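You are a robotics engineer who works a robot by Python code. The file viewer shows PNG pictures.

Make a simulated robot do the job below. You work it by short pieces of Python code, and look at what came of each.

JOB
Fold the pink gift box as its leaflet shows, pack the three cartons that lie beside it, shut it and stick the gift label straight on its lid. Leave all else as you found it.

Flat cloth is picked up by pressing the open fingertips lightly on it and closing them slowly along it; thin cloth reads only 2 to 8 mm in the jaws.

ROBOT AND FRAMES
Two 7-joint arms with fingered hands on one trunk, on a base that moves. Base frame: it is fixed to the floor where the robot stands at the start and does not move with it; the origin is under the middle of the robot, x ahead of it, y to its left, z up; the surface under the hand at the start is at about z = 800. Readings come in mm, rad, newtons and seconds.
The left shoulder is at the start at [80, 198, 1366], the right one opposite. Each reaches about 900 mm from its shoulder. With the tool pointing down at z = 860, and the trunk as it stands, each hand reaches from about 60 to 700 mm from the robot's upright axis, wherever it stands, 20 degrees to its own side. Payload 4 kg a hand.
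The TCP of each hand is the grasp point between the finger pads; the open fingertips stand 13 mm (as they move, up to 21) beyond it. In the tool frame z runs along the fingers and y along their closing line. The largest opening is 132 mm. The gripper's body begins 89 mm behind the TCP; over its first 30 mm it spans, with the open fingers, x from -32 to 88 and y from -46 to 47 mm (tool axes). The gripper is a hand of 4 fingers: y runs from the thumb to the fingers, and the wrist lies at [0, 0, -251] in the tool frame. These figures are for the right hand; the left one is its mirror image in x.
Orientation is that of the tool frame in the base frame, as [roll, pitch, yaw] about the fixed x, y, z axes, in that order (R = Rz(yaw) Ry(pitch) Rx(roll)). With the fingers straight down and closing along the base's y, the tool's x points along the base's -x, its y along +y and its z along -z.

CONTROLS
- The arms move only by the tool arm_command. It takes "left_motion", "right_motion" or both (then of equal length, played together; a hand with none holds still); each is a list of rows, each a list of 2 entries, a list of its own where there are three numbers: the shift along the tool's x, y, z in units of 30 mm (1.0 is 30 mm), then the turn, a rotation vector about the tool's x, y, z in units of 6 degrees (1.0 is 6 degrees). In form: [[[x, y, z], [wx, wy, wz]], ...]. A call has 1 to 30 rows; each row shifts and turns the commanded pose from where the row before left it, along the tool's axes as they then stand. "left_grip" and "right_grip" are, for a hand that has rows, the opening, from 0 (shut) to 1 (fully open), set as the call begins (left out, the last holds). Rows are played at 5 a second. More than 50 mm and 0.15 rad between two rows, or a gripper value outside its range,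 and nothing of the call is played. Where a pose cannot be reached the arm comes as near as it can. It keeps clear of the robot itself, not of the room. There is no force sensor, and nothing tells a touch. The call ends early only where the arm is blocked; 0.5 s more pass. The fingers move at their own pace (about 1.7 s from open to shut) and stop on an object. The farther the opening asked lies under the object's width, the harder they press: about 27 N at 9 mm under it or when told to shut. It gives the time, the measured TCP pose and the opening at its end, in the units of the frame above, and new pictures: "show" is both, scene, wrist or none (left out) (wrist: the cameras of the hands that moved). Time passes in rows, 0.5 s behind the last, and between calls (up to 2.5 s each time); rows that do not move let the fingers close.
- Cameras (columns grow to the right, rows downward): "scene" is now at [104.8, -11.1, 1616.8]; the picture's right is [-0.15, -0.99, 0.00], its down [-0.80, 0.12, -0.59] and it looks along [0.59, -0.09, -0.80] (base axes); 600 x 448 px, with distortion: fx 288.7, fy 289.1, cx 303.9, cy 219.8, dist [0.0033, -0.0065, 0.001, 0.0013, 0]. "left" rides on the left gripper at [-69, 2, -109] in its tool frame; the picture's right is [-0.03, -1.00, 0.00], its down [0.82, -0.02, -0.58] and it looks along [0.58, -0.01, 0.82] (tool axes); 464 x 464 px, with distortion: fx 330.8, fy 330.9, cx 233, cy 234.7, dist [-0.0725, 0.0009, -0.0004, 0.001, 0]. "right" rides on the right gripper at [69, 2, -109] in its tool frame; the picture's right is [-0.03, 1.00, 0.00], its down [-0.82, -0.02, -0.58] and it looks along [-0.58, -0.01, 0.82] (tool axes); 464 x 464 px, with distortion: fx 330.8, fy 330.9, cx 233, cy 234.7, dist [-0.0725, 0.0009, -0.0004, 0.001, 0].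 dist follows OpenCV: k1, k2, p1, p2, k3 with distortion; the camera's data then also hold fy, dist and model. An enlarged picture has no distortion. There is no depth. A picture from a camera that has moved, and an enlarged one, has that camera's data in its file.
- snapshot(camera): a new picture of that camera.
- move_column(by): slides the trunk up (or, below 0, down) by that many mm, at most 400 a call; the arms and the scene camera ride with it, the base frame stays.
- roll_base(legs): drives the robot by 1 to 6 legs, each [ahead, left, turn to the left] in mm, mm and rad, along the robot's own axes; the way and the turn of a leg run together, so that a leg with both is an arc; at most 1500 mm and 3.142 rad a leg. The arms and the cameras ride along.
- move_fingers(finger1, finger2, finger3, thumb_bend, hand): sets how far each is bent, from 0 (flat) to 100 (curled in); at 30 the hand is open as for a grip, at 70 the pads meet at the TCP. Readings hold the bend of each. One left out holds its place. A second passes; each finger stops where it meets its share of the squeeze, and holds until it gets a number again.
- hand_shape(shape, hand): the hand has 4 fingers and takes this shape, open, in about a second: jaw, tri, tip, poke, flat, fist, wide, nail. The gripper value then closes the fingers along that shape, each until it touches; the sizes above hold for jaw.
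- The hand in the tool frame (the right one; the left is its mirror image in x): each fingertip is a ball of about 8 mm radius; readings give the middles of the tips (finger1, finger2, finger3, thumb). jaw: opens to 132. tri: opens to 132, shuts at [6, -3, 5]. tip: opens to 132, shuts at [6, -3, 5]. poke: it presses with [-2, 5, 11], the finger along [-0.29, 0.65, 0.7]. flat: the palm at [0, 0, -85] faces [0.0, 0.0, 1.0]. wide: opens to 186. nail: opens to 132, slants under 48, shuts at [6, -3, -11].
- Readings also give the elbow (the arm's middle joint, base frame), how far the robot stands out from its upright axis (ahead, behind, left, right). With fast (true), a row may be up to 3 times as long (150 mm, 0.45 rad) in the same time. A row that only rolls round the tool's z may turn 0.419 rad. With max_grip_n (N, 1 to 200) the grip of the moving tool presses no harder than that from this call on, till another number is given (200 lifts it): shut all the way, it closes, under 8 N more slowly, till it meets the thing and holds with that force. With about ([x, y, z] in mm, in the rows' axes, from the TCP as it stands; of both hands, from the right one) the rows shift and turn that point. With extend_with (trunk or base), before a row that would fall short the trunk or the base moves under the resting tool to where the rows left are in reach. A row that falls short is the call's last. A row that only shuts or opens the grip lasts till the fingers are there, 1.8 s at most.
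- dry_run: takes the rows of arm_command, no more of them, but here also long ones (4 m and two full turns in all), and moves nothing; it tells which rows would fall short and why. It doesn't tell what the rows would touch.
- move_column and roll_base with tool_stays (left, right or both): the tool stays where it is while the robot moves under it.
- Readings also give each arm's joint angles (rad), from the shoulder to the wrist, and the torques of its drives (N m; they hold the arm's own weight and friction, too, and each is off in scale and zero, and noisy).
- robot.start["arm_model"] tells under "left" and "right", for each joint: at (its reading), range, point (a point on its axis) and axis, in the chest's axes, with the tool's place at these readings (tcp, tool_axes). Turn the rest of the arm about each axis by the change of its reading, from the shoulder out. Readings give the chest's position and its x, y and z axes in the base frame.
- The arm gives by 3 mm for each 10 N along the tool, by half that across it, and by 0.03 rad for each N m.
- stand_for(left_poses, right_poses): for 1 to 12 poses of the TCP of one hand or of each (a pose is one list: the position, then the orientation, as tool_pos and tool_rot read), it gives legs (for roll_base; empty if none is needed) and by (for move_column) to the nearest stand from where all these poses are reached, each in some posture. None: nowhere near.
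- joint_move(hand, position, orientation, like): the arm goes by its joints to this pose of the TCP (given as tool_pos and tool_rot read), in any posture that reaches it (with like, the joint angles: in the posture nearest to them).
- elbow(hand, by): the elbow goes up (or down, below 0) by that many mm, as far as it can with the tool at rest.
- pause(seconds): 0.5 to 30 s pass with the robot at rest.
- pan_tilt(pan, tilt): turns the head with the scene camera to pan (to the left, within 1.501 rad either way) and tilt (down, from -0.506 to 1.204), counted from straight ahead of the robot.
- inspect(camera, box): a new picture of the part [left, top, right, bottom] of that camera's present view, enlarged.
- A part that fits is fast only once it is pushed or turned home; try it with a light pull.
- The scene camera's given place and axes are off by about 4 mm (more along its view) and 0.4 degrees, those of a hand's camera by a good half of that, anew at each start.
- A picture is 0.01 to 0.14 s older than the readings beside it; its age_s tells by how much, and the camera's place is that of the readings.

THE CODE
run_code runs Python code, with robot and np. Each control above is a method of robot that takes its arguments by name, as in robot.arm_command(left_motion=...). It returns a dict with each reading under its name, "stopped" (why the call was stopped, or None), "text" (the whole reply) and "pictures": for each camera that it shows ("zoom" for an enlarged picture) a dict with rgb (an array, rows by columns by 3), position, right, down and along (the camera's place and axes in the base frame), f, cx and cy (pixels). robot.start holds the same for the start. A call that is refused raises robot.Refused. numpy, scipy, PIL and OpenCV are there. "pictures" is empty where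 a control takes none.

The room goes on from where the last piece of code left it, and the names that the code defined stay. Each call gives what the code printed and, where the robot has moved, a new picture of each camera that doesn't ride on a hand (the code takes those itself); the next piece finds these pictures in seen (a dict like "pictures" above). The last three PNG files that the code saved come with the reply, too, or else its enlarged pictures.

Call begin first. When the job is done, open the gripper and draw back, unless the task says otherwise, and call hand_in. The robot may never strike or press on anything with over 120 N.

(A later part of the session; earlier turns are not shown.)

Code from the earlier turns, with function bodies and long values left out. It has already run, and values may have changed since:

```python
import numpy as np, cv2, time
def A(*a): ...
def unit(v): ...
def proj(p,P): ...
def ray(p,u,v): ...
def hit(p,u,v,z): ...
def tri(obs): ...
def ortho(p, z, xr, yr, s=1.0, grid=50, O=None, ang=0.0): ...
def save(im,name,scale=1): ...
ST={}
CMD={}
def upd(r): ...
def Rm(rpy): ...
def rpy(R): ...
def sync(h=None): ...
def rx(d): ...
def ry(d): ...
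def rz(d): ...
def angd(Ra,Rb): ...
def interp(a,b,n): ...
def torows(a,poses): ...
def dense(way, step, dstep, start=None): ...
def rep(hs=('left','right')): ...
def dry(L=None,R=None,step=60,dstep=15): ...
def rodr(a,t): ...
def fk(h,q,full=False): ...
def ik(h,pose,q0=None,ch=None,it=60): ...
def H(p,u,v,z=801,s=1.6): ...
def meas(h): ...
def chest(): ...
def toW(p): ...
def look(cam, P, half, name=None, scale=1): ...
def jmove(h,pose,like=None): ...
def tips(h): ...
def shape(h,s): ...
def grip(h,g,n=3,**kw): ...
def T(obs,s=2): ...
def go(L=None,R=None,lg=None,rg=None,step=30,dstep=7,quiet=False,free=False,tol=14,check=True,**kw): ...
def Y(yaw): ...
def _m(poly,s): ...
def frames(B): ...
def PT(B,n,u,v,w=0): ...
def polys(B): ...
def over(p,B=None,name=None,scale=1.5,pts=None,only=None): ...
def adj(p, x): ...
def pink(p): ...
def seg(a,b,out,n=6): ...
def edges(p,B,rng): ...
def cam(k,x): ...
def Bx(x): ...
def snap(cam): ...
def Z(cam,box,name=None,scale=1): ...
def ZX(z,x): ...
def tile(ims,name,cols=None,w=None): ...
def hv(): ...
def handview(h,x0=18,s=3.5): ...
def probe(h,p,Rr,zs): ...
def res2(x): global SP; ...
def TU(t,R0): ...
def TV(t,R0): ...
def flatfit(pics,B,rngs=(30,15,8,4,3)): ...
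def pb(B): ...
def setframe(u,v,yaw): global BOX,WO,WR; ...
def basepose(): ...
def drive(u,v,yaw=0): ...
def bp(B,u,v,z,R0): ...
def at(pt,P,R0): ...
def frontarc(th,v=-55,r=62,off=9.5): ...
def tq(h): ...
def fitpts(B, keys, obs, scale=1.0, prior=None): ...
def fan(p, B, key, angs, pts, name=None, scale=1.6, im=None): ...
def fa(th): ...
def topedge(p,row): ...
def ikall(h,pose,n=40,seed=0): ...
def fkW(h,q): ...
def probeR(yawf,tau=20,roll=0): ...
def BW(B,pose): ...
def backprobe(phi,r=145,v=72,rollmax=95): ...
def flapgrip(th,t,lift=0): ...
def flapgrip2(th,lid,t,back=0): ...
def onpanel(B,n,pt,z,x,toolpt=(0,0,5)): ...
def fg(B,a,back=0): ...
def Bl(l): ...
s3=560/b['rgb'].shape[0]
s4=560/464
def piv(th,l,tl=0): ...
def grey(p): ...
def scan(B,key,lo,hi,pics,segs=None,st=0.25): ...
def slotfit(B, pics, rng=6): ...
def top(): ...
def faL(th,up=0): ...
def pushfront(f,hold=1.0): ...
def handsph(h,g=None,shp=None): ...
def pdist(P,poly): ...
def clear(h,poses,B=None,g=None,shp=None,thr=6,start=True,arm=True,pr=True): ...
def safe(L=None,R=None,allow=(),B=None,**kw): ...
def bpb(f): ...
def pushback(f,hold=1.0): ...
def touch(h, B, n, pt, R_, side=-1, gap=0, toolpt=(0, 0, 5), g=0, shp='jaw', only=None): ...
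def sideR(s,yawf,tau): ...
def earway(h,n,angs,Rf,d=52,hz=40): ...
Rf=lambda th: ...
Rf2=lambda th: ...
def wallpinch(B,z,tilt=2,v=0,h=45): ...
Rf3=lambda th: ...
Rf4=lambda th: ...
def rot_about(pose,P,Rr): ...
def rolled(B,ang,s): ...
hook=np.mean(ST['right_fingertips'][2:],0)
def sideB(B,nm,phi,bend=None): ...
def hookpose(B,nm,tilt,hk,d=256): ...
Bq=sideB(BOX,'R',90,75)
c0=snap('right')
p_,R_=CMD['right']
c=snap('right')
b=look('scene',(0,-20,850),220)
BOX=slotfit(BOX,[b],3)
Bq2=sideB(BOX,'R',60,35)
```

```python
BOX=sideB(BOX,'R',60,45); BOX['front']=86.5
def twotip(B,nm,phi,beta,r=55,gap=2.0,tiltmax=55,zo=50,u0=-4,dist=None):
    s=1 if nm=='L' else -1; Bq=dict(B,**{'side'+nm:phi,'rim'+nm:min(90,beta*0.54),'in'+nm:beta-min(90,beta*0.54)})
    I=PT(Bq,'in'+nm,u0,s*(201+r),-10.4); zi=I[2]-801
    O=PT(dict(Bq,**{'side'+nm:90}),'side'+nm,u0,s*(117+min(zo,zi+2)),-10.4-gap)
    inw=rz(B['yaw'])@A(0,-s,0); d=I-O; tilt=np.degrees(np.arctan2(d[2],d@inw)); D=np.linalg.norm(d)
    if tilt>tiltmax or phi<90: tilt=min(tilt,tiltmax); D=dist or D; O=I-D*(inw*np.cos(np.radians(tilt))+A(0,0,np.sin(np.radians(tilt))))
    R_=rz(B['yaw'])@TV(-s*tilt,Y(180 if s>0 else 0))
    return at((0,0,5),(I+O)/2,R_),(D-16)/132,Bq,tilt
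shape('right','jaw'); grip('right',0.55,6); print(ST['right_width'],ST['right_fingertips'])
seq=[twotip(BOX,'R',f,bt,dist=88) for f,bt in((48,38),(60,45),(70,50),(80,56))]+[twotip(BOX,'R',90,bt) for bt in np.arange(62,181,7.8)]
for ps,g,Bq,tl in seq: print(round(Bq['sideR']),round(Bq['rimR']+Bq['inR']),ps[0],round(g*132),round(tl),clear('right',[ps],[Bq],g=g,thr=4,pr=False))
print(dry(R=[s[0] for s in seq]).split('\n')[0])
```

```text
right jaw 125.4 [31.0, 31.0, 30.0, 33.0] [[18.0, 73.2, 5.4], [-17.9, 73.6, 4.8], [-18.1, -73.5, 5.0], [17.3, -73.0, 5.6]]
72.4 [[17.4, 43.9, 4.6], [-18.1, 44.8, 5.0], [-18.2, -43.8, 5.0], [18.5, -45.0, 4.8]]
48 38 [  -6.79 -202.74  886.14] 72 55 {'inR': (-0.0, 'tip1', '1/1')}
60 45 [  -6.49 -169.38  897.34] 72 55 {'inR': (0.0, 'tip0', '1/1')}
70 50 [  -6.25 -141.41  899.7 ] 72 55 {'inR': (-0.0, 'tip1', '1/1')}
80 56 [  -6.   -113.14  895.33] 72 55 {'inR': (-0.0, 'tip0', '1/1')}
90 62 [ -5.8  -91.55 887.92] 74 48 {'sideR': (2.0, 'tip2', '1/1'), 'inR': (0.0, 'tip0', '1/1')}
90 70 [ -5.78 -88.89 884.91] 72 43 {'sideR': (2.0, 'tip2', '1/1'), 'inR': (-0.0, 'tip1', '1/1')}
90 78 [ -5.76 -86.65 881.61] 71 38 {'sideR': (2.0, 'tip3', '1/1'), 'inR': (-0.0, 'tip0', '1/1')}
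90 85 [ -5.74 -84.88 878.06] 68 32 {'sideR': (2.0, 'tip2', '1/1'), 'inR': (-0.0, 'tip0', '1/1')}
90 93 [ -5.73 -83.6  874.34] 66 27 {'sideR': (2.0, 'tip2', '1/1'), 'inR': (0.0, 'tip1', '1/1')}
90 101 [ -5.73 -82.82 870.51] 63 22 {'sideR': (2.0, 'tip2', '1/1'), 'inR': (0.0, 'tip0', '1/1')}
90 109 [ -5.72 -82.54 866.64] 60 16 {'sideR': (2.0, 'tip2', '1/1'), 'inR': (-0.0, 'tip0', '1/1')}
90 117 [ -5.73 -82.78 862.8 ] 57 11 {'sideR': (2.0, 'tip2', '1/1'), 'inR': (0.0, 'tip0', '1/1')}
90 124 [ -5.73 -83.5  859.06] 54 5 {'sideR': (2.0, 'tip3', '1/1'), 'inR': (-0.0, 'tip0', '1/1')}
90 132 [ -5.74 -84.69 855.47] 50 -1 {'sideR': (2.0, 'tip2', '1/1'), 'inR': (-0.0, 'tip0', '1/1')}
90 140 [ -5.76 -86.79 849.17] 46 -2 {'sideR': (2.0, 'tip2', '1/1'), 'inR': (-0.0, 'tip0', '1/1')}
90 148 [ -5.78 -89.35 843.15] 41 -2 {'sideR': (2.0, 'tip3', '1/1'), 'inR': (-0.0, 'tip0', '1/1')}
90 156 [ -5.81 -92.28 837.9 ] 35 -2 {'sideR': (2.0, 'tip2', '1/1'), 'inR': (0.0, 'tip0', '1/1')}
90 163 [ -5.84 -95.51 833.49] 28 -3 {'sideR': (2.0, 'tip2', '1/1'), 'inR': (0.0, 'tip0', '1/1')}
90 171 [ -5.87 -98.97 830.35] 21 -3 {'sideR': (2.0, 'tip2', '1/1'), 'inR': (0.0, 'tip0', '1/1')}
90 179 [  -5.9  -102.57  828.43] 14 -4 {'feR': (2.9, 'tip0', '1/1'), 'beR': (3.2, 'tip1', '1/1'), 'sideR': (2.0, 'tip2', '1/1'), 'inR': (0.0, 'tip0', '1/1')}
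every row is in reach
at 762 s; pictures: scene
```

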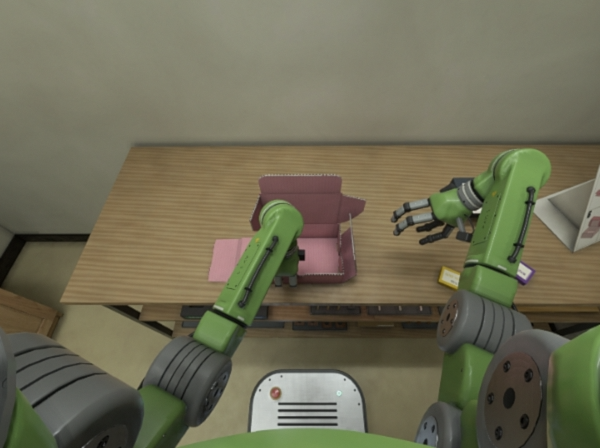

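```python
GS={'right':0.55}
def runseq(h,items,step=8):
    for ps,g,Bq,tl in items:
        kw={}
        if abs(g-GS[h])*132>=3.5: kw['lg' if h=='left' else 'rg']=max(0,g); GS[h]=g
        go(**{'L' if h=='left' else 'R':ps},step=step,dstep=4,quiet=True,**kw)
    rep([h]); return Bq
safe(R=[seq[0][0]],step=20,free=True)
Bq=runseq('right',seq[1:8]); c0=snap('right'); i0=over(c0,Bq,only=['floor','slot','sideR','rimR','inR','front','back'])
Bq=runseq('right',seq[8:11])
c=snap('right'); b=look('scene',(0,-40,850),180)
tile([i0,over(c,Bq,only=['floor','slot','sideR','rimR','inR','front','back']),over(b,Bq,only=['floor','slot','sideR','rimR','inR','front','back'])],'a.png',w=480)
```

```text
right pos [  -6.53 -201.15  886.  ] err [ 0.26  1.6  -0.14] ang 0.4 w 72.4 q [0.49, -0.1, 1.0, 0.56, 1.79, -2.43, -1.03]
  right pos [ -5.24 -83.2  877.5 ] err [ 0.5   1.68 -0.56] ang 0.3 w 69.1 q [0.05, -0.38, 1.14, 0.92, 1.28, -2.07, -0.85]
  right pos [ -6.63 -82.67 867.5 ] err [-0.91 -0.12  0.86] ang 0.1 w 63.6 q [-0.12, -0.38, 1.16, 0.95, 0.98, -2.07, -0.7]
at 775 s; pictures: scene, a.png
```

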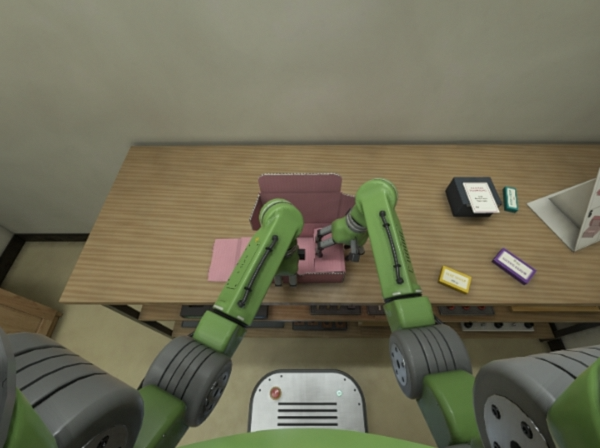

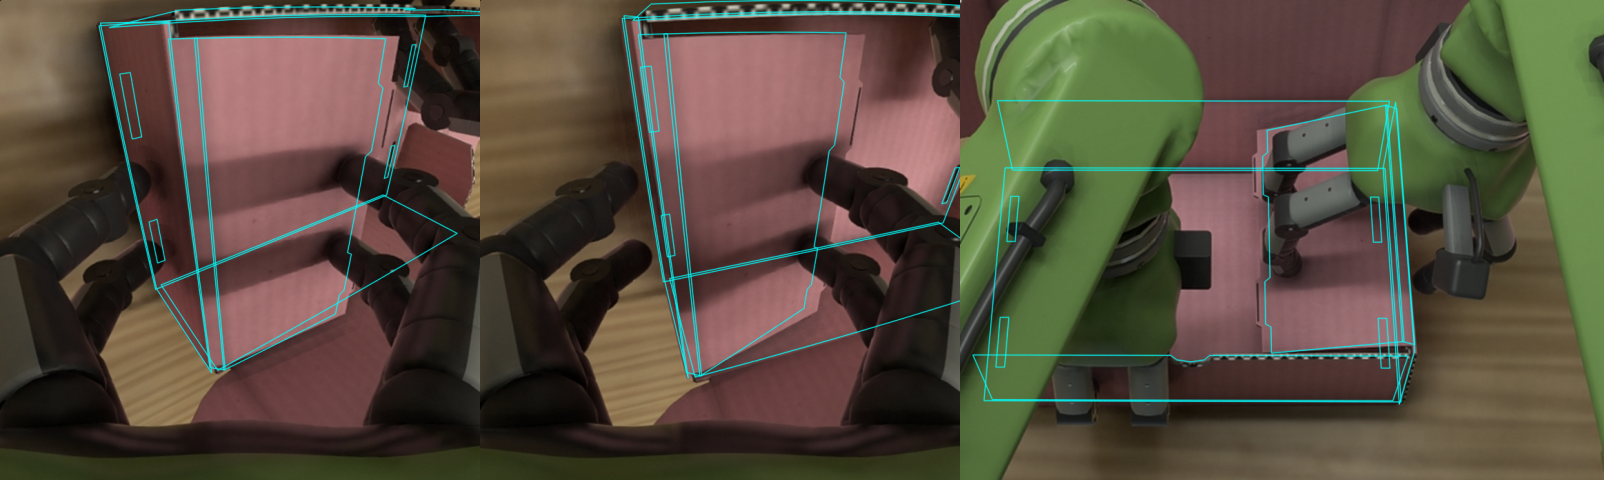

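```python
ON=['floor','slot','sideR','rimR','inR']
Bq=runseq('right',seq[11:15]); c0=snap('right'); i0=over(c0,Bq,only=ON)
Bq=runseq('right',seq[15:18])
c=snap('right'); b=look('scene',(0,-60,830),130); cl=snap('left')
tile([i0,over(c,Bq,only=ON),b],'a.png',w=480); print(ST['right_fingertips'])
```

```text
right pos [ -5.36 -85.93 849.4 ] err [0.4  0.86 0.23] ang 0.5 w 42.1 q [-0.31, -0.3, 1.11, 0.88, 0.68, -2.11, -0.53]
  right pos [ -5.48 -93.6  836.  ] err [0.36 1.91 2.51] ang 0.2 w 30.6 q [-0.3, -0.28, 1.08, 0.87, 0.65, -2.07, -0.56]
[[18.5, 16.8, 2.9], [-17.8, 17.4, 2.7], [-18.1, -17.7, 3.1], [16.7, -18.8, 2.3]]
at 781 s; pictures: scene, a.png
```

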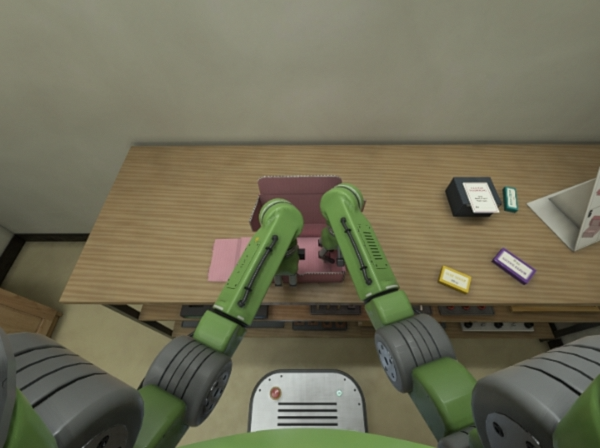

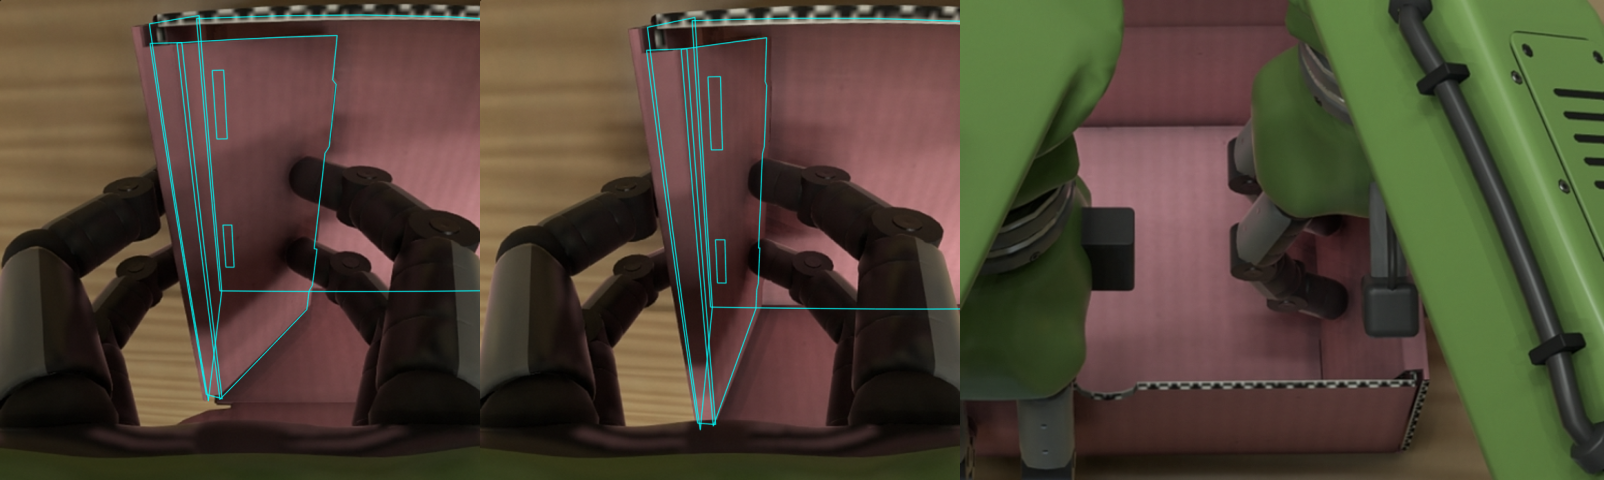

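```python
Bq=runseq('right',seq[18:19]); print(ST['right_fingertips'])
go(R=(seq[19][0][0]+A(0,-0.7,0),rz(BOX['yaw'])@Y(0)),rg=0.05,step=2); grip('right',0,6); GS['right']=0
print(ST['right_width'],ST['right_fingertips'],tips('right'))
Bq=dict(BOX,sideR=90,rimR=90,inR=90)
c=snap('right'); b=look('scene',(0,-70,830),110)
tile([over(c,Bq,only=ON),b],'a.png',w=560)
```

```text
right pos [ -5.17 -94.12 834.8 ] err [0.7  4.85 4.45] ang 0.4 w 29.4 q [-0.3, -0.29, 1.07, 0.88, 0.65, -2.07, -0.57]
[[18.5, 15.8, 2.3], [-17.7, 17.4, 2.3], [-18.5, -16.4, 1.6], [18.9, -17.5, 2.3]]
  right pos [  -4.83 -100.21  832.7 ] err [1.08 3.06 4.27] ang 0.5 w 20.6 q [-0.25, -0.31, 1.07, 0.9, 0.68, -2.04, -0.63]
20.6 [[18.3, 8.0, 1.0], [-18.3, 8.6, 1.2], [-18.4, -9.9, 0.6], [17.8, -9.4, 1.4]] [[ -22.96  -92.02  831.43]
 [  13.65  -91.73  831.56]
 [  13.59 -110.23  832.17]
 [ -22.6  -109.43  831.05]]
at 784 s; pictures: scene, a.png
```

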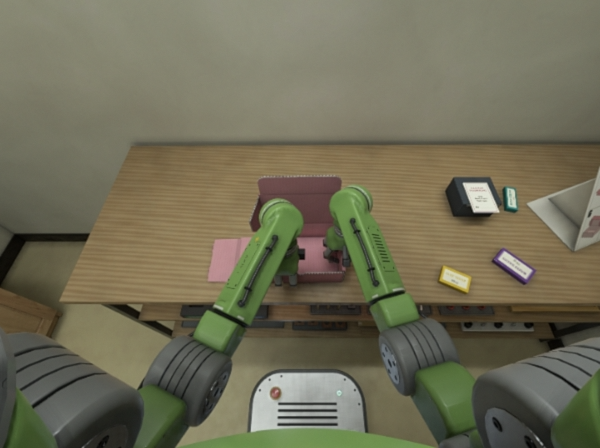

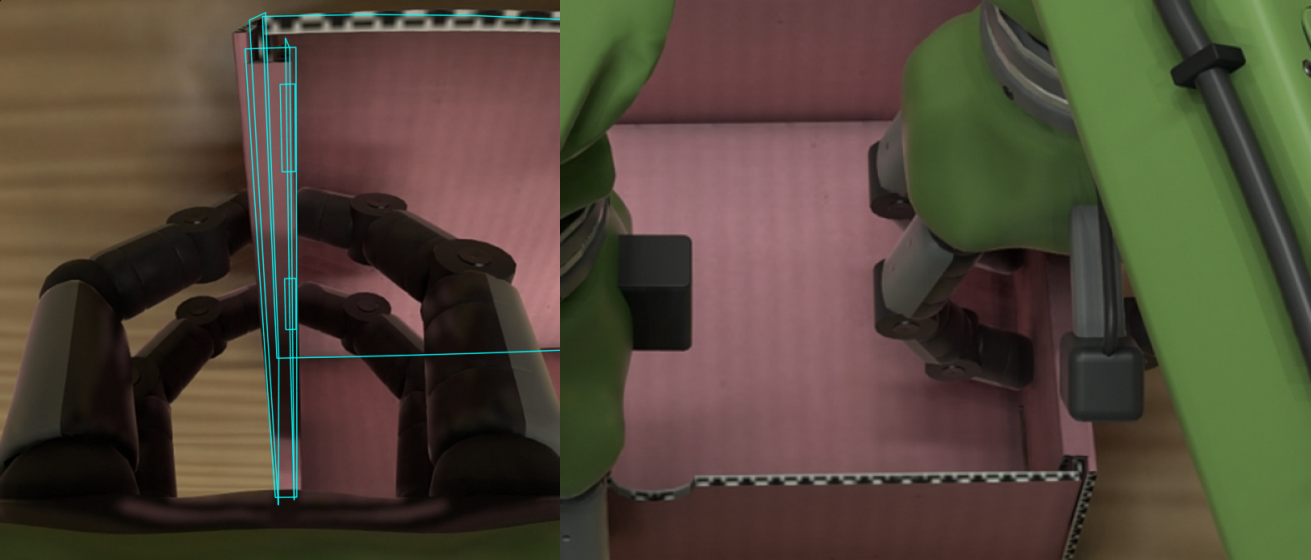

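```python
z0=look('scene',PT(BOX,'floor',-40,-109),35)
grip('right',0.2,5); z1=look('scene',PT(BOX,'floor',-40,-109),35); c1=snap('right'); print(ST['right_width'],ST['right_fingertips'])
grip('right',0.4,5); z2=look('scene',PT(BOX,'floor',-40,-109),35); c2=snap('right'); print(ST['right_width'],ST['right_fingertips']); rep(['right'])
tile([z0,z2,c1,c2],'a.png',w=400)
```

```text
23.8 [[18.1, 11.3, 1.4], [-18.3, 12.1, 2.3], [-18.1, -11.9, 1.2], [18.3, -12.4, 0.9]]
52.6 [[17.9, 34.6, 5.1], [-18.0, 34.6, 4.8], [-17.9, -34.1, 4.4], [18.0, -34.4, 4.7]]
  right pos [  -5.4  -102.05  827.6 ] err [ 0.5   1.22 -0.83] ang 0.4 w 52.6 q [-0.25, -0.31, 1.06, 0.9, 0.67, -2.03, -0.64]
at 788 s; pictures: scene, a.png
```

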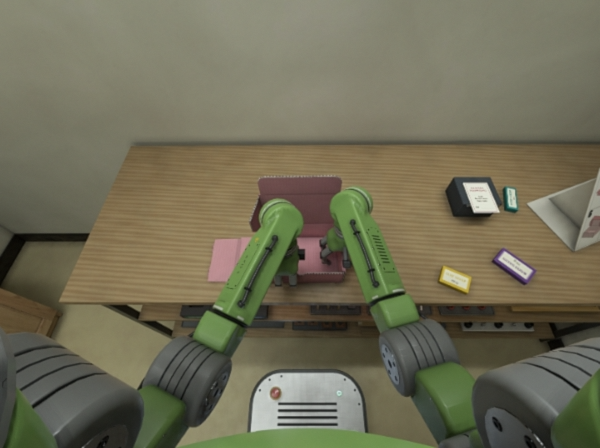

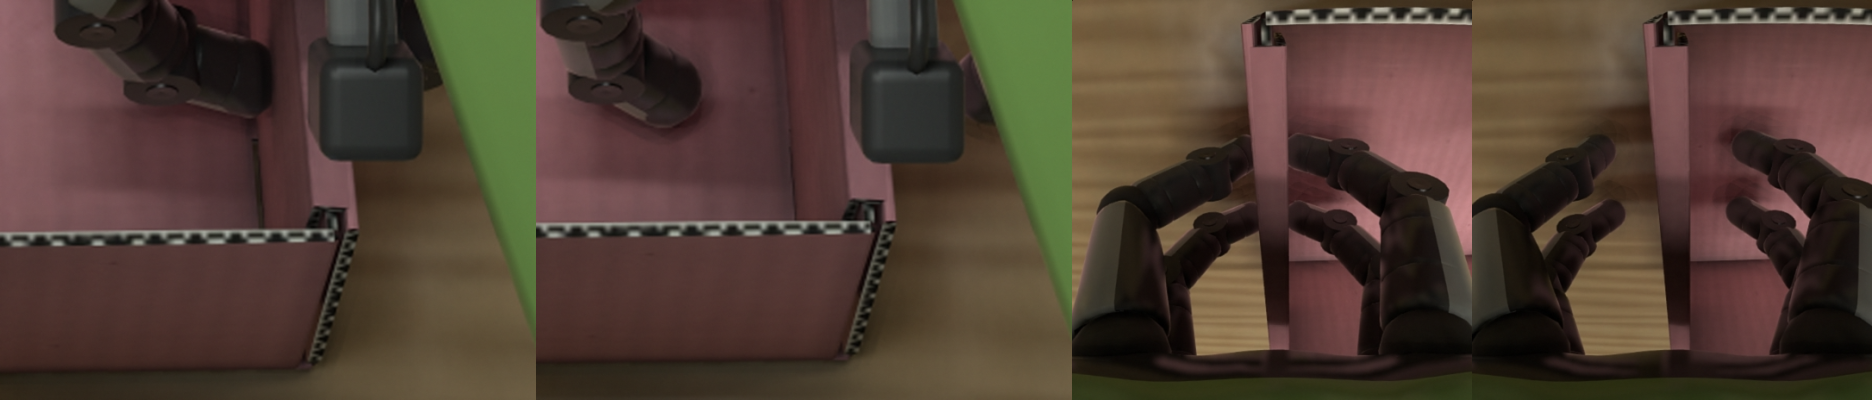

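```python
BOX.update(sideR=90,rimR=90,inR=90,feR=90,beR=90)
def sidepinch(B,nm,u=0,z=846,tilt=0): 
    s=1 if nm=='L' else -1; return BW(B,(A(u,s*113,z),TU(tilt,Y(180 if s>0 else 0))))
go(R=sidepinch(BOX,'R',-3,848),step=8,quiet=True); grip('right',0,8); print(ST['right_fingertips'])
go(R=sidepinch(BOX,'R',-3,846.5),step=8)
grip('left',0.25,5)
safe(L=[wallpinch(BOX,925,v=38),(A(-70,200,950),Y(110))],allow=['front'],quiet=True)
b=look('scene',(20,10,900),260); BOX['back']=scan(BOX,'back',80,100,[b],segs=[('back',(151,104),(151,112.5)),('back',(151,-104),(151,-112.5))])
BOX['back']=88; BOX['lid']=scan(BOX,'lid',-8,10,[b]); BOX['front']=scan(BOX,'front',75,100,[b]); over(b,BOX,'a.png',1.3)
```

```text
[[17.2, 8.7, 4.9], [-18.0, 11.1, 4.7], [-17.8, -8.6, 4.2], [17.8, -9.0, 4.8]]
  right pos [  -4.91 -101.64  845.4 ] err [-0.01  0.78 -1.1 ] ang 0.3 w 5.4 q [-0.25, -0.33, 1.12, 0.91, 0.71, -2.09, -0.6]
back 95.6 score 0.43 median 0.19
lid 4.3 score 0.71 median 0.00
front 87.6 score 0.68 median 0.20
at 797 s; pictures: scene, a.png
```

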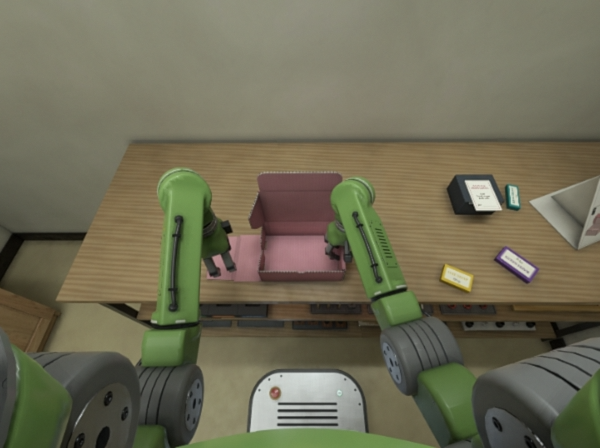

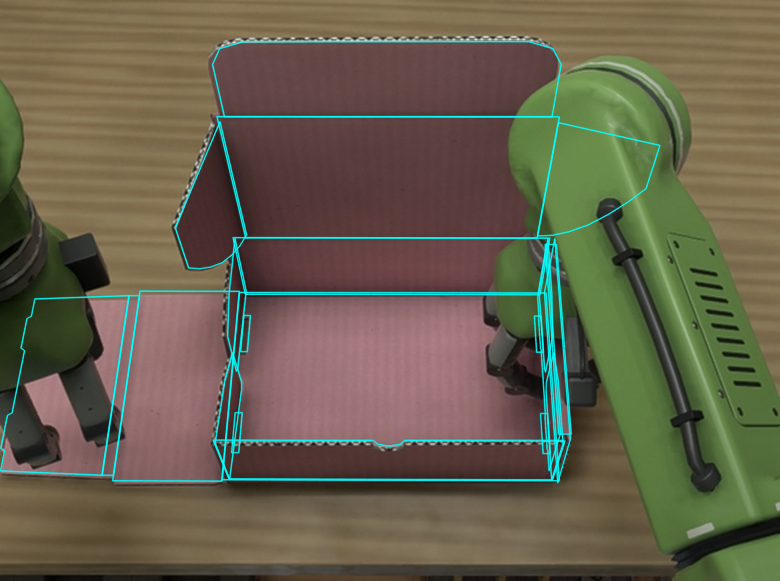

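```python
BOX['u']-=1; grip('left',0,8)
def lidpush(l,back=86,s=122,v=30):
    B=dict(BOX,back=back,lid=l); R_=rz(BOX['yaw'])@TU(np.interp(l,[-95,-40,15],[20,35,45]),Y(180))
    return touch('left',B,'lid',(151+s,v),R_,side=1),B
W_=[lidpush(l,b_) for l,b_ in((16,88),(4,88),(-8,86),(-20,85),(-32,85),(-44,85),(-56,85),(-68,85),(-78,85),(-88,85))]
clear('left',[w[0] for w in W_],[w[1] for w in W_])
p0=W_[0][0]
safe(L=[(A(-50,150,1010),TU(25,Y(160))),(p0[0]+A(-40,10,10),p0[1]),p0],free=True)
go(L=[w[0] for w in W_[1:6]],step=10)
b0=look('scene',(40,10,880),260)
go(L=[w[0] for w in W_[6:]],step=10); upd(robot.pause(seconds=2))
b=look('scene',(40,10,880),260); c=snap('right')
tile([over(b0,W_[5][1]),over(b,W_[-1][1]),c],'a.png',w=450)
```

```text
clear left {'lid': (-0.0, 'tip3', '10/10'), 'tuck': (1.3, 'tip1', '6/10')}
  left pos [ 18.17  39.95 992.5 ] err [-1.1  -0.41 -0.64] ang 0.4 w 0.0 q [-0.59, -0.75, 1.2, 1.6, 0.08, -1.64, -0.56]
  left pos [160.05  39.21 969.3 ] err [-1.85  0.12 -0.25] ang 0.3 w 0.0 q [-0.36, -0.11, 1.1, 0.95, 0.3, -1.66, -0.74]
  left pos [199.74  39.03 889.9 ] err [-1.08  0.28 -1.8 ] ang 0.4 w 0.0 q [-0.3, 0.3, 0.8, 0.58, 0.35, -1.56, -0.81]
at 812 s; pictures: scene, a.png
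```

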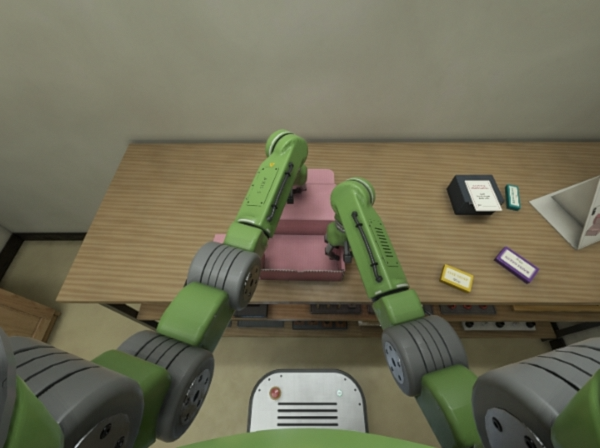

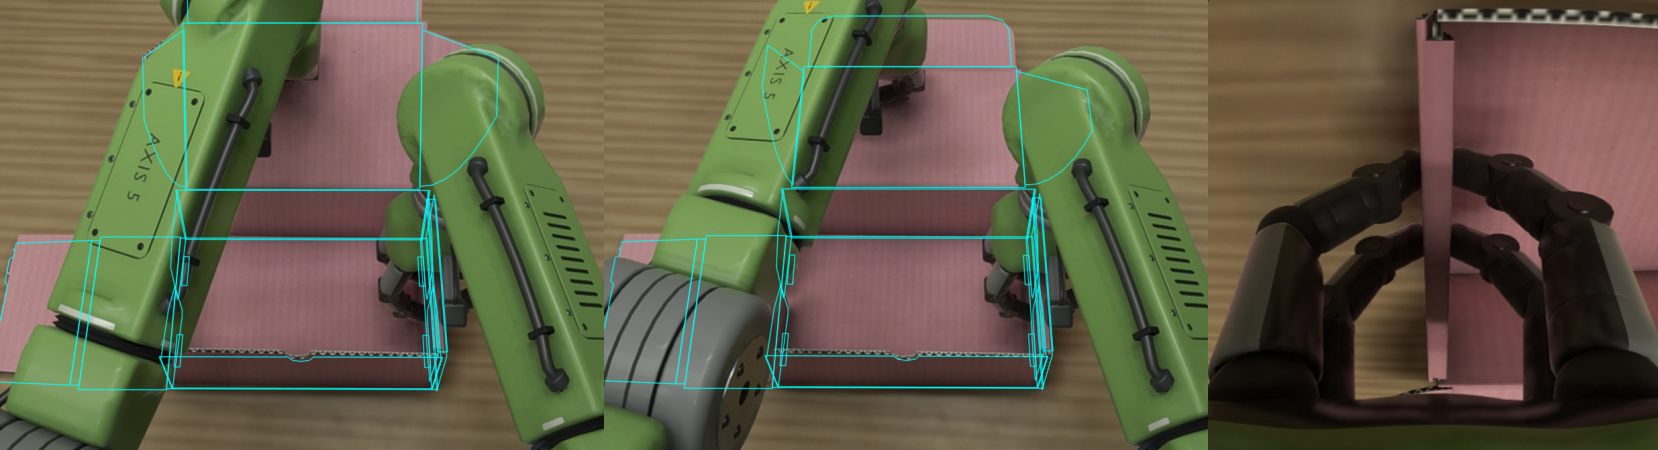

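```python
go(L=[lidpush(l,85)[0] for l in(-95,)],step=10,quiet=True); upd(robot.pause(seconds=1))
go(L=[lidpush(l,86)[0] for l in(-80,-65,-50)],step=12,quiet=True)
BOX.update(back=86,lid=-62)
p_,R_=CMD['left']
safe(L=[(p_+A(-60,0,60),R_),(A(60,290,990),TU(10,Y(180)))],quiet=True,free=True,allow=['lid','tuck'])
b=look('scene',(60,10,880),260); c=snap('right')
BOX['lid']=scan(BOX,'lid',-80,-40,[b]); BOX['dustL']=scan(BOX,'dustL',50,85,[b]); BOX['front']=scan(BOX,'front',75,100,[b]); over(b,BOX,'a.png',1.4)
```

```text
lid -77.1 score 0.31 median 0.00
dustL 68.9 score 0.42 median 0.10
front 90.1 score 0.67 median 0.17
at 819 s; pictures: scene, a.png
```

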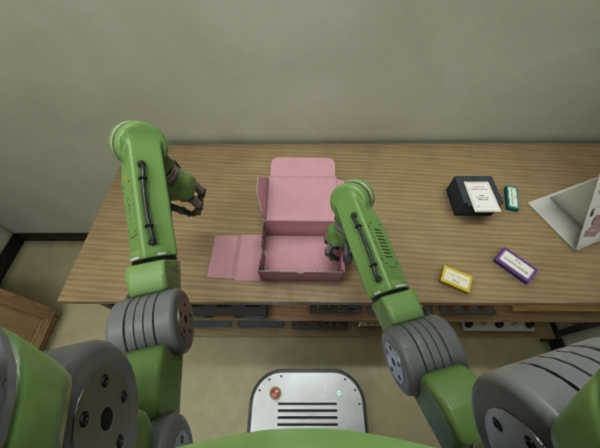

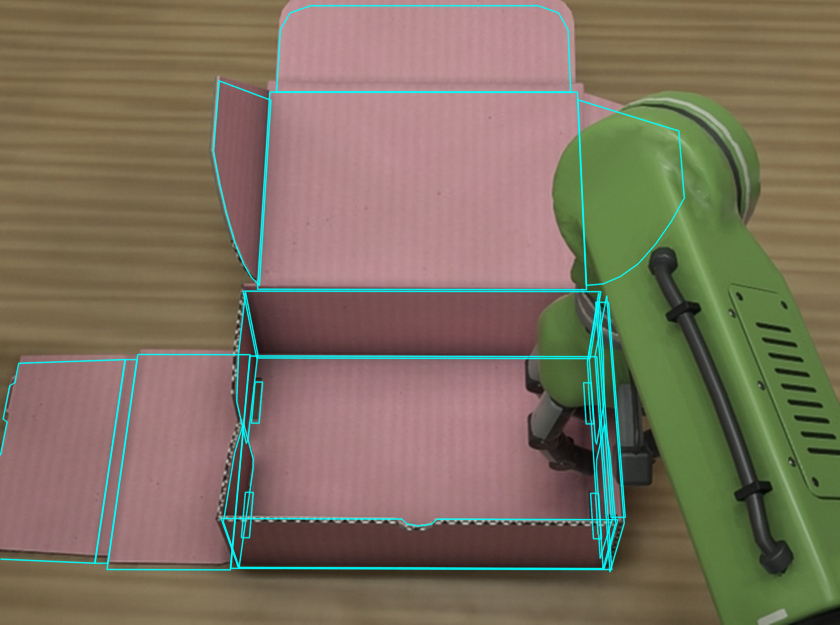

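```python
obs=[(b,'inL',(69,272.5),(20,356)),(b,'sideL',(76,193),(139,350)),(b,'sideL',(-76,193),(109,563)),(b,'front',(-151,-10),(434,520)),(b,'front',(-151,10),(402,519)),(b,'lid',(296,103.5),(269,83)),(b,'lid',(296,-103.5),(583,85)),(b,'back',(151,112.5),(243,286)),(b,'floor',(75,0),(425,354))]
BOX=fitpts(dict(BOX,lid=-68,front=88),['u','v','yaw','front','back','lid'],obs,1.4)
grip('right',0.3,5)
safe(R=[sidepinch(BOX,'R',-3,930),wallpinch(BOX,930,tilt=0,v=-38)],allow=['inR','sideR','rimR'],quiet=True,free=True)
safe(R=wallpinch(BOX,850,tilt=0,v=-38),step=12,quiet=True); grip('right',0,8)
go(R=wallpinch(BOX,848.5,tilt=-1,v=-38),step=4)
shape('left','nail'); grip('left',0.36,6); hookL=np.mean(ST['left_fingertips'][:2],0); print(hookL)
R0_=CMD['right']; go(R=[rot_about(R0_,*rolled(BOX,a,-1)[:2]) for a in(3,6,8)],step=5,dstep=2); Br=rolled(BOX,8,-1)[2]
E=PT(Br,'inL',0,272.5); Rh=rz(BOX['yaw'])@TV(-30,Y(180)); print(Rh[:,1])
```

```text
{'u': 0.3, 'v': 10.2, 'yaw': -1.0, 'front': 88.1, 'back': 86.5, 'lid': -74.3} res [ 0.4  0.8  0.2 -0.6 -1.6  0.2  1.3 -0.2 -1.   0.2  1.6 -0.3 -1.3 -0.3  1.1  0.9 -0.7 -0.7]
  right pos [-77.75 -25.63 849.2 ] err [-0.68  0.85  0.7 ] ang 0.2 w 0.7 q [-0.5, -0.48, 1.15, 1.09, 0.79, -2.22, -1.84]
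left nail 124.7 [32.0, 33.0, 33.0, 32.0] [[-18.0, 69.8, 7.1], [17.8, 68.3, 7.1], [18.3, -68.8, 9.1], [-18.3, -72.2, 6.2]]
[  0.4   31.15 -11.4 ]
  right pos [-77.84 -32.54 859.1 ] err [-0.65  1.49  0.08] ang 0.5 w 0.7 q [-0.39, -0.55, 1.17, 1.17, 0.9, -2.18, -1.94]
[-0.01 -0.87  0.5 ]
at 837 s; pictures: scene
```

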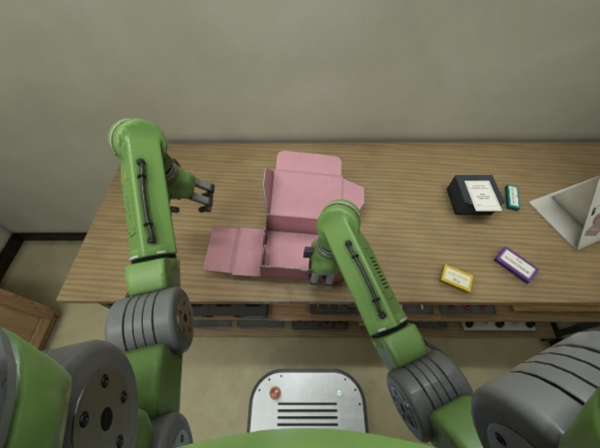

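```python
hookL=np.mean(ST['left_fingertips'][2:],0); print(hookL)
safe(L=[at(hookL,E+A(-3,25,60),Rh),at(hookL,E+A(-3,22,-20),Rh)],B=Br,step=15,free=True)
c=snap('left'); b=look('scene',(0,40,850),330)
tile([over(c,Br),over(b,Br)],'a.png',w=480)
```

```text
[ -0.5 -32.1 -10. ]
  left pos [  1.74 267.03 841.7 ] err [ 0.01 -0.73 -2.06] ang 0.4 w 48.0 q [0.46, -0.13, 1.12, 0.53, 1.24, -2.2, -1.25]
at 840 s; pictures: scene, a.png
```

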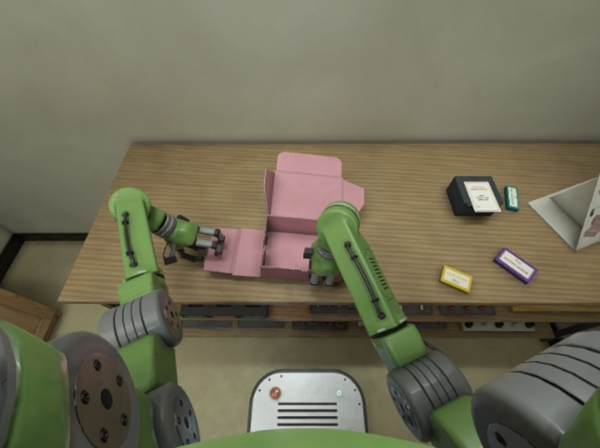

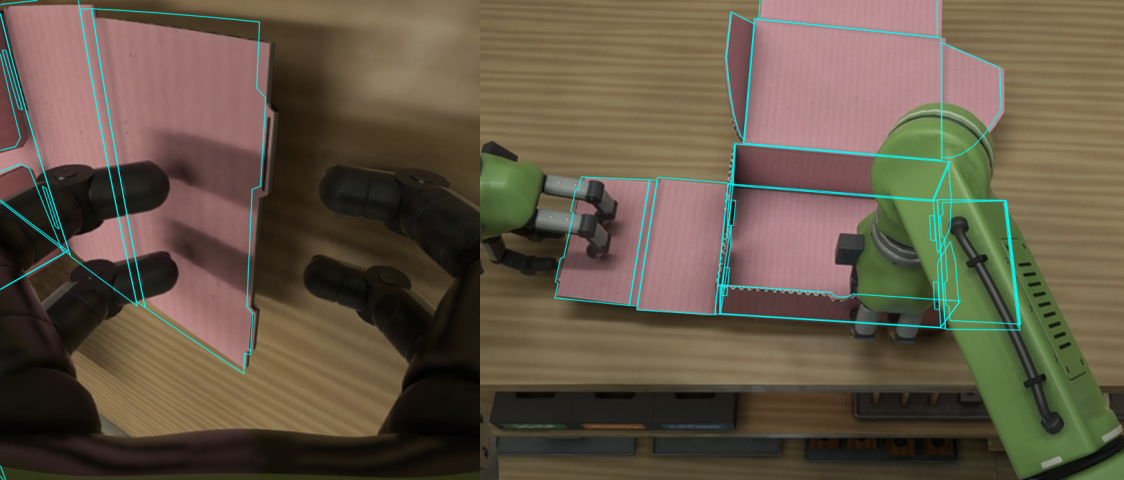

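```python
go(L=[at(hookL,E+A(-3,-16,-20),Rh),hookpose(Br,'L',30,hookL)],step=6,quiet=True)
B4=dict(rolled(BOX,4,-1)[2],sideR=90)
go(R=[rot_about(R0_,*rolled(BOX,4,-1)[:2]),R0_],L=[hookpose(sideB(B4,'L',8),'L',30,hookL),hookpose(sideB(BOX,'L',18,12),'L',30,hookL)],step=4,dstep=2)
go(L=[hookpose(sideB(BOX,'L',f,19),'L',30,hookL) for f in range(25,66,5)],step=8)
Bq=sideB(BOX,'L',65,19); c0=snap('left'); i0=over(c0,Bq)
go(L=[hookpose(sideB(BOX,'L',f,bd),'L',30,hookL) for f,bd in((70,19),(78,20),(85,21),(90,23),(90,32))],step=8)
Bq=sideB(BOX,'L',90,32); c=snap('left'); b=look('scene',(0,40,850),220)
tile([i0,over(c,Bq),over(b,Bq)],'a.png',w=480)
```

```text
left pos [  1.34 226.83 853.  ] err [-0.06  0.49 -1.73] ang 0.3 w 48.4 q [0.38, -0.23, 1.21, 0.58, 1.25, -2.18, -1.16]
  right pos [-76.17 -25.55 850.  ] err [0.89 0.93 1.5 ] ang 0.3 w 0.9 q [-0.5, -0.47, 1.14, 1.08, 0.78, -2.2, -1.85]
  left pos [ -0.34 142.87 938.9 ] err [-0.36 -0.84 -0.  ] ang 0.3 w 48.3 q [0.18, -0.44, 1.54, 0.65, 1.37, -2.3, -0.82]
  left pos [ -1.39  71.61 944.7 ] err [-0.19  0.69  0.87] ang 0.4 w 48.3 q [-0.0, -0.48, 1.53, 0.72, 1.3, -2.19, -0.71]
at 850 s; pictures: scene, a.png
```

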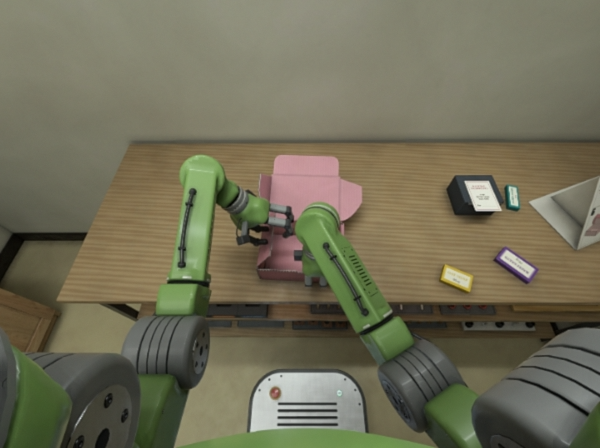

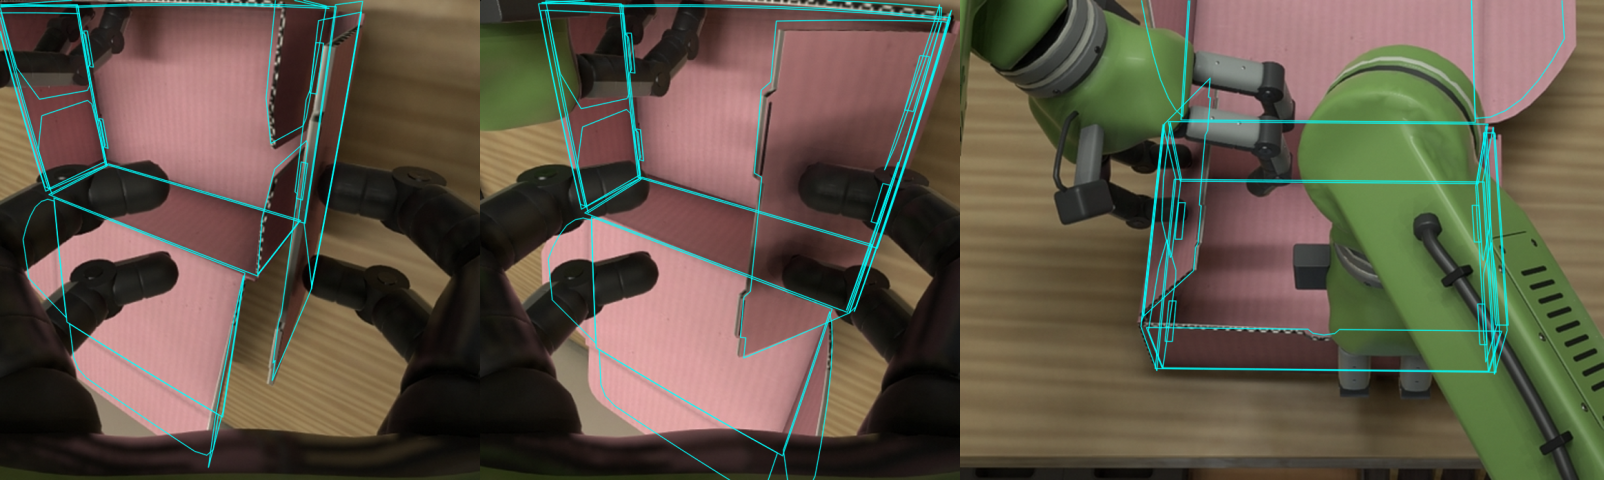

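```python
BOX['lid']=-67
go(L=[hookpose(sideB(BOX,'L',90,bd),'L',32,hookL) for bd in(42,52,62,75)],step=8)
upd(robot.pause(seconds=1))
go(L=[hookpose(sideB(BOX,'L',f,bd),'L',32,hookL) for f,bd in((90,55),(88,38),(75,30),(60,22))],step=10,quiet=True)
p_,R_=CMD['left']
go(L=[(p_+A(0,20,45),R_),(p_+A(0,130,45),R_)],step=15,quiet=True)
c=snap('right'); b=look('scene',(0,20,850),200)
BOX=sideB(BOX,'L',60,45)
tile([over(c,BOX),over(b,BOX)],'a.png',w=560)
```

```text
left pos [ -2.03  38.61 916.2 ] err [-0.29 -0.25  1.09] ang 0.3 w 48.3 q [-0.06, -0.45, 1.43, 0.76, 1.26, -2.08, -0.74]
at 860 s; pictures: scene, a.png
```

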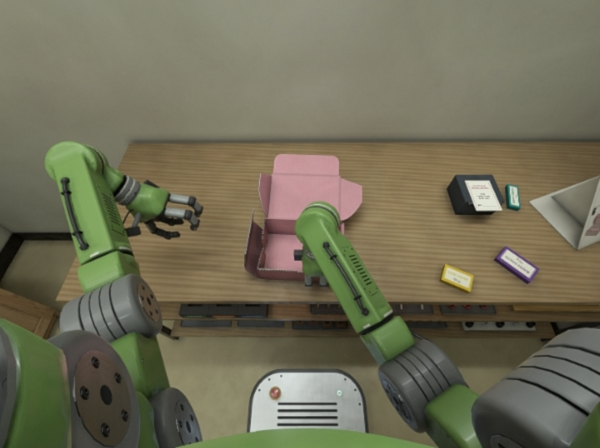

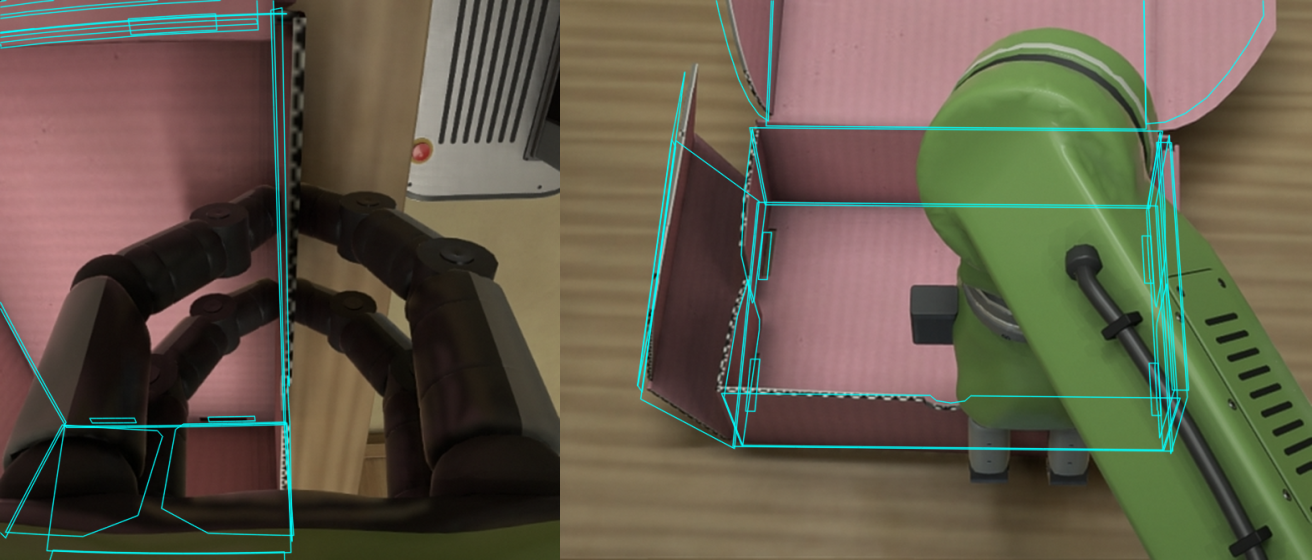

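```python
obs=[(b,'front',(-151,112.5,-1.2),(161,389),s3),(b,'front',(-151,10,-1.2),(372,401),s3),(b,'back',(151,112.5,-1.2),(196,125),s3),(c,'front',(-151,-112.5,-1.2),(299,13),s4),(c,'front',(-151,-10,-1.2),(292,323),s4),(b,'floor',(75,50),(302,204),s3),(b,'rimR',(72,-193,-2.4),(618,146),s3)]
BOX=fitpts(BOX,['u','v','yaw','front'],obs)
shape('left','jaw'); grip('left',0.55,6); GS['left']=0.55
seq=[twotip(BOX,'L',f,bt,dist=88) for f,bt in((48,38),(60,45),(70,50),(80,56))]+[twotip(BOX,'L',90,bt) for bt in np.arange(62,181,7.8)]
for ps,g,Bq,tl in seq[::3]: print(round(Bq['sideL']),round(Bq['rimL']+Bq['inL']),clear('left',[ps],[Bq],g=g,thr=4,pr=False))
print(dry(L=[s[0] for s in seq]).split('\n')[0])
safe(L=[seq[0][0]],step=20,free=True)
ON=['floor','slot','sideL','rimL','inL','front','back']
Bq=runseq('left',seq[1:8]); c0=snap('left'); i0=over(c0,Bq,only=ON)
Bq=runseq('left',seq[8:11])
c=snap('left'); b=look('scene',(0,60,850),180)
tile([i0,over(c,Bq,only=ON),over(b,Bq,only=ON)],'a.png',w=480)
```

```text
{'u': -0.9, 'v': 8.1, 'yaw': -1.4, 'front': 88.2} res [  2.3   4.7   0.4  -2.   -1.3   0.7  -1.2 -13.1   2.7  48.9  10.9  -0.1  -1.4  -2.6]
left jaw 127.3 [30.0, 30.0, 30.0, 32.0] [[-17.7, 74.3, 5.4], [18.3, 74.4, 5.6], [17.6, -73.0, 6.0], [-19.6, -72.3, 4.9]]
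48 38 {'inL': (0.0, 'tip1', '1/1')}
80 56 {'inL': (0.0, 'tip0', '1/1')}
90 78 {'sideL': (2.0, 'tip2', '1/1'), 'inL': (0.0, 'tip0', '1/1')}
90 101 {'sideL': (2.0, 'tip2', '1/1'), 'inL': (-0.0, 'tip0', '1/1')}
90 124 {'sideL': (2.0, 'tip3', '1/1'), 'inL': (-0.0, 'tip0', '1/1')}
90 148 {'sideL': (2.0, 'tip2', '1/1'), 'inL': (-0.0, 'tip0', '1/1')}
90 171 {'sideL': (2.0, 'tip2', '1/1'), 'inL': (0.0, 'tip0', '1/1')}
every row is in reach
  left pos [ -0.18 220.55 885.4 ] err [-0.48 -0.93 -0.74] ang 0.2 w 73.3 q [0.53, -0.0, 1.05, 0.36, 1.78, -2.45, -1.1]
  left pos [ -3.07 104.23 879.9 ] err [-0.5   0.58  1.84] ang 0.2 w 69.5 q [0.11, -0.4, 1.29, 0.76, 1.29, -2.11, -0.92]
  left pos [ -2.22 101.77 868.5 ] err [0.41 0.46 1.86] ang 0.2 w 64.6 q [-0.06, -0.42, 1.3, 0.82, 0.99, -2.08, -0.8]
at 876 s; pictures: scene, a.png
```

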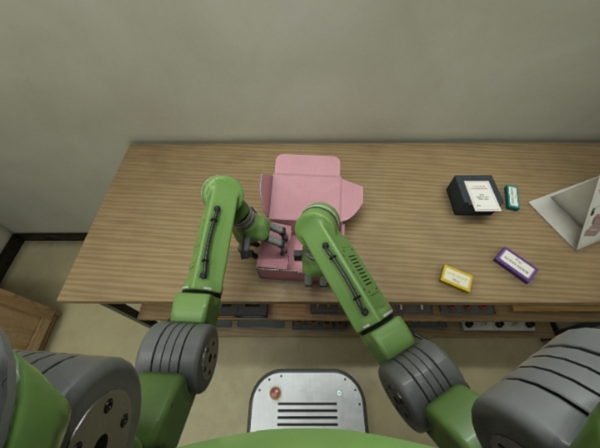

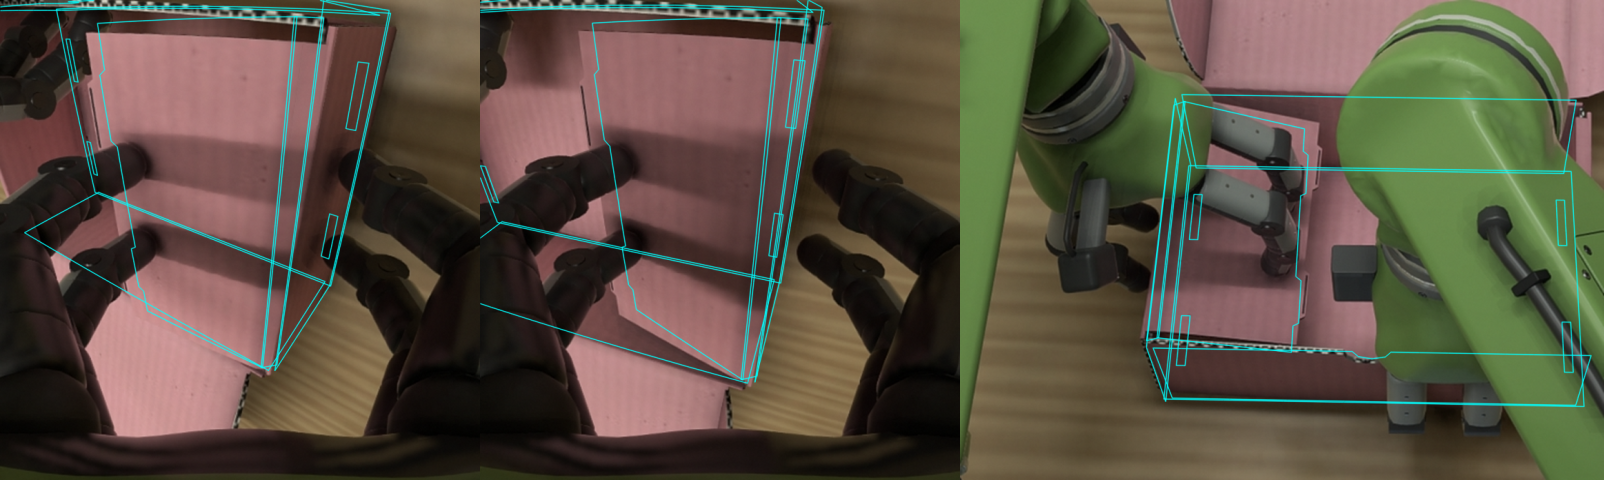

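```python
BOX.update(u=BOX['u']+1.4,v=BOX['v']-1.5,yaw=-3.3)
seq=[twotip(BOX,'L',90,bt) for bt in np.arange(62,181,7.8)]
Bq=runseq('left',seq[7:14]); c0=snap('left'); i0=over(c0,Bq,only=ON); print(ST['left_fingertips'])
Bq=runseq('left',seq[14:15])
go(L=(seq[15][0][0]+A(0,0.7,2),rz(BOX['yaw'])@Y(180)),lg=0.05,step=2); grip('left',0,6); GS['left']=0
print(ST['left_width'],ST['left_fingertips'])
Bq=dict(BOX,sideL=90,rimL=90,inL=90)
c=snap('left'); b=look('scene',(0,70,830),110)
tile([i0,over(c,Bq,only=ON),b],'a.png',w=480)
```

```text
left pos [  1.76 112.77 837.4 ] err [-0.87  0.01  3.91] ang 0.3 w 30.1 q [-0.24, -0.33, 1.2, 0.79, 0.64, -2.04, -0.71]
[[-17.8, 15.4, 2.9], [17.5, 17.0, 2.9], [18.3, -18.5, 3.4], [-18.2, -18.7, 3.1]]
  left pos [  1.89 117.65 833.  ] err [-0.94  1.43  2.65] ang 0.3 w 24.4 q [-0.23, -0.32, 1.18, 0.78, 0.62, -2.03, -0.72]
  left pos [  3.87 118.64 834.7 ] err [ 0.83 -1.87  4.27] ang 0.1 w 20.3 q [-0.19, -0.33, 1.19, 0.79, 0.67, -2.03, -0.76]
20.2 [[-17.9, 8.1, 0.8], [18.2, 8.4, 1.2], [17.9, -10.0, 0.8], [-17.5, -10.8, 1.2]]
at 885 s; pictures: scene, a.png
```

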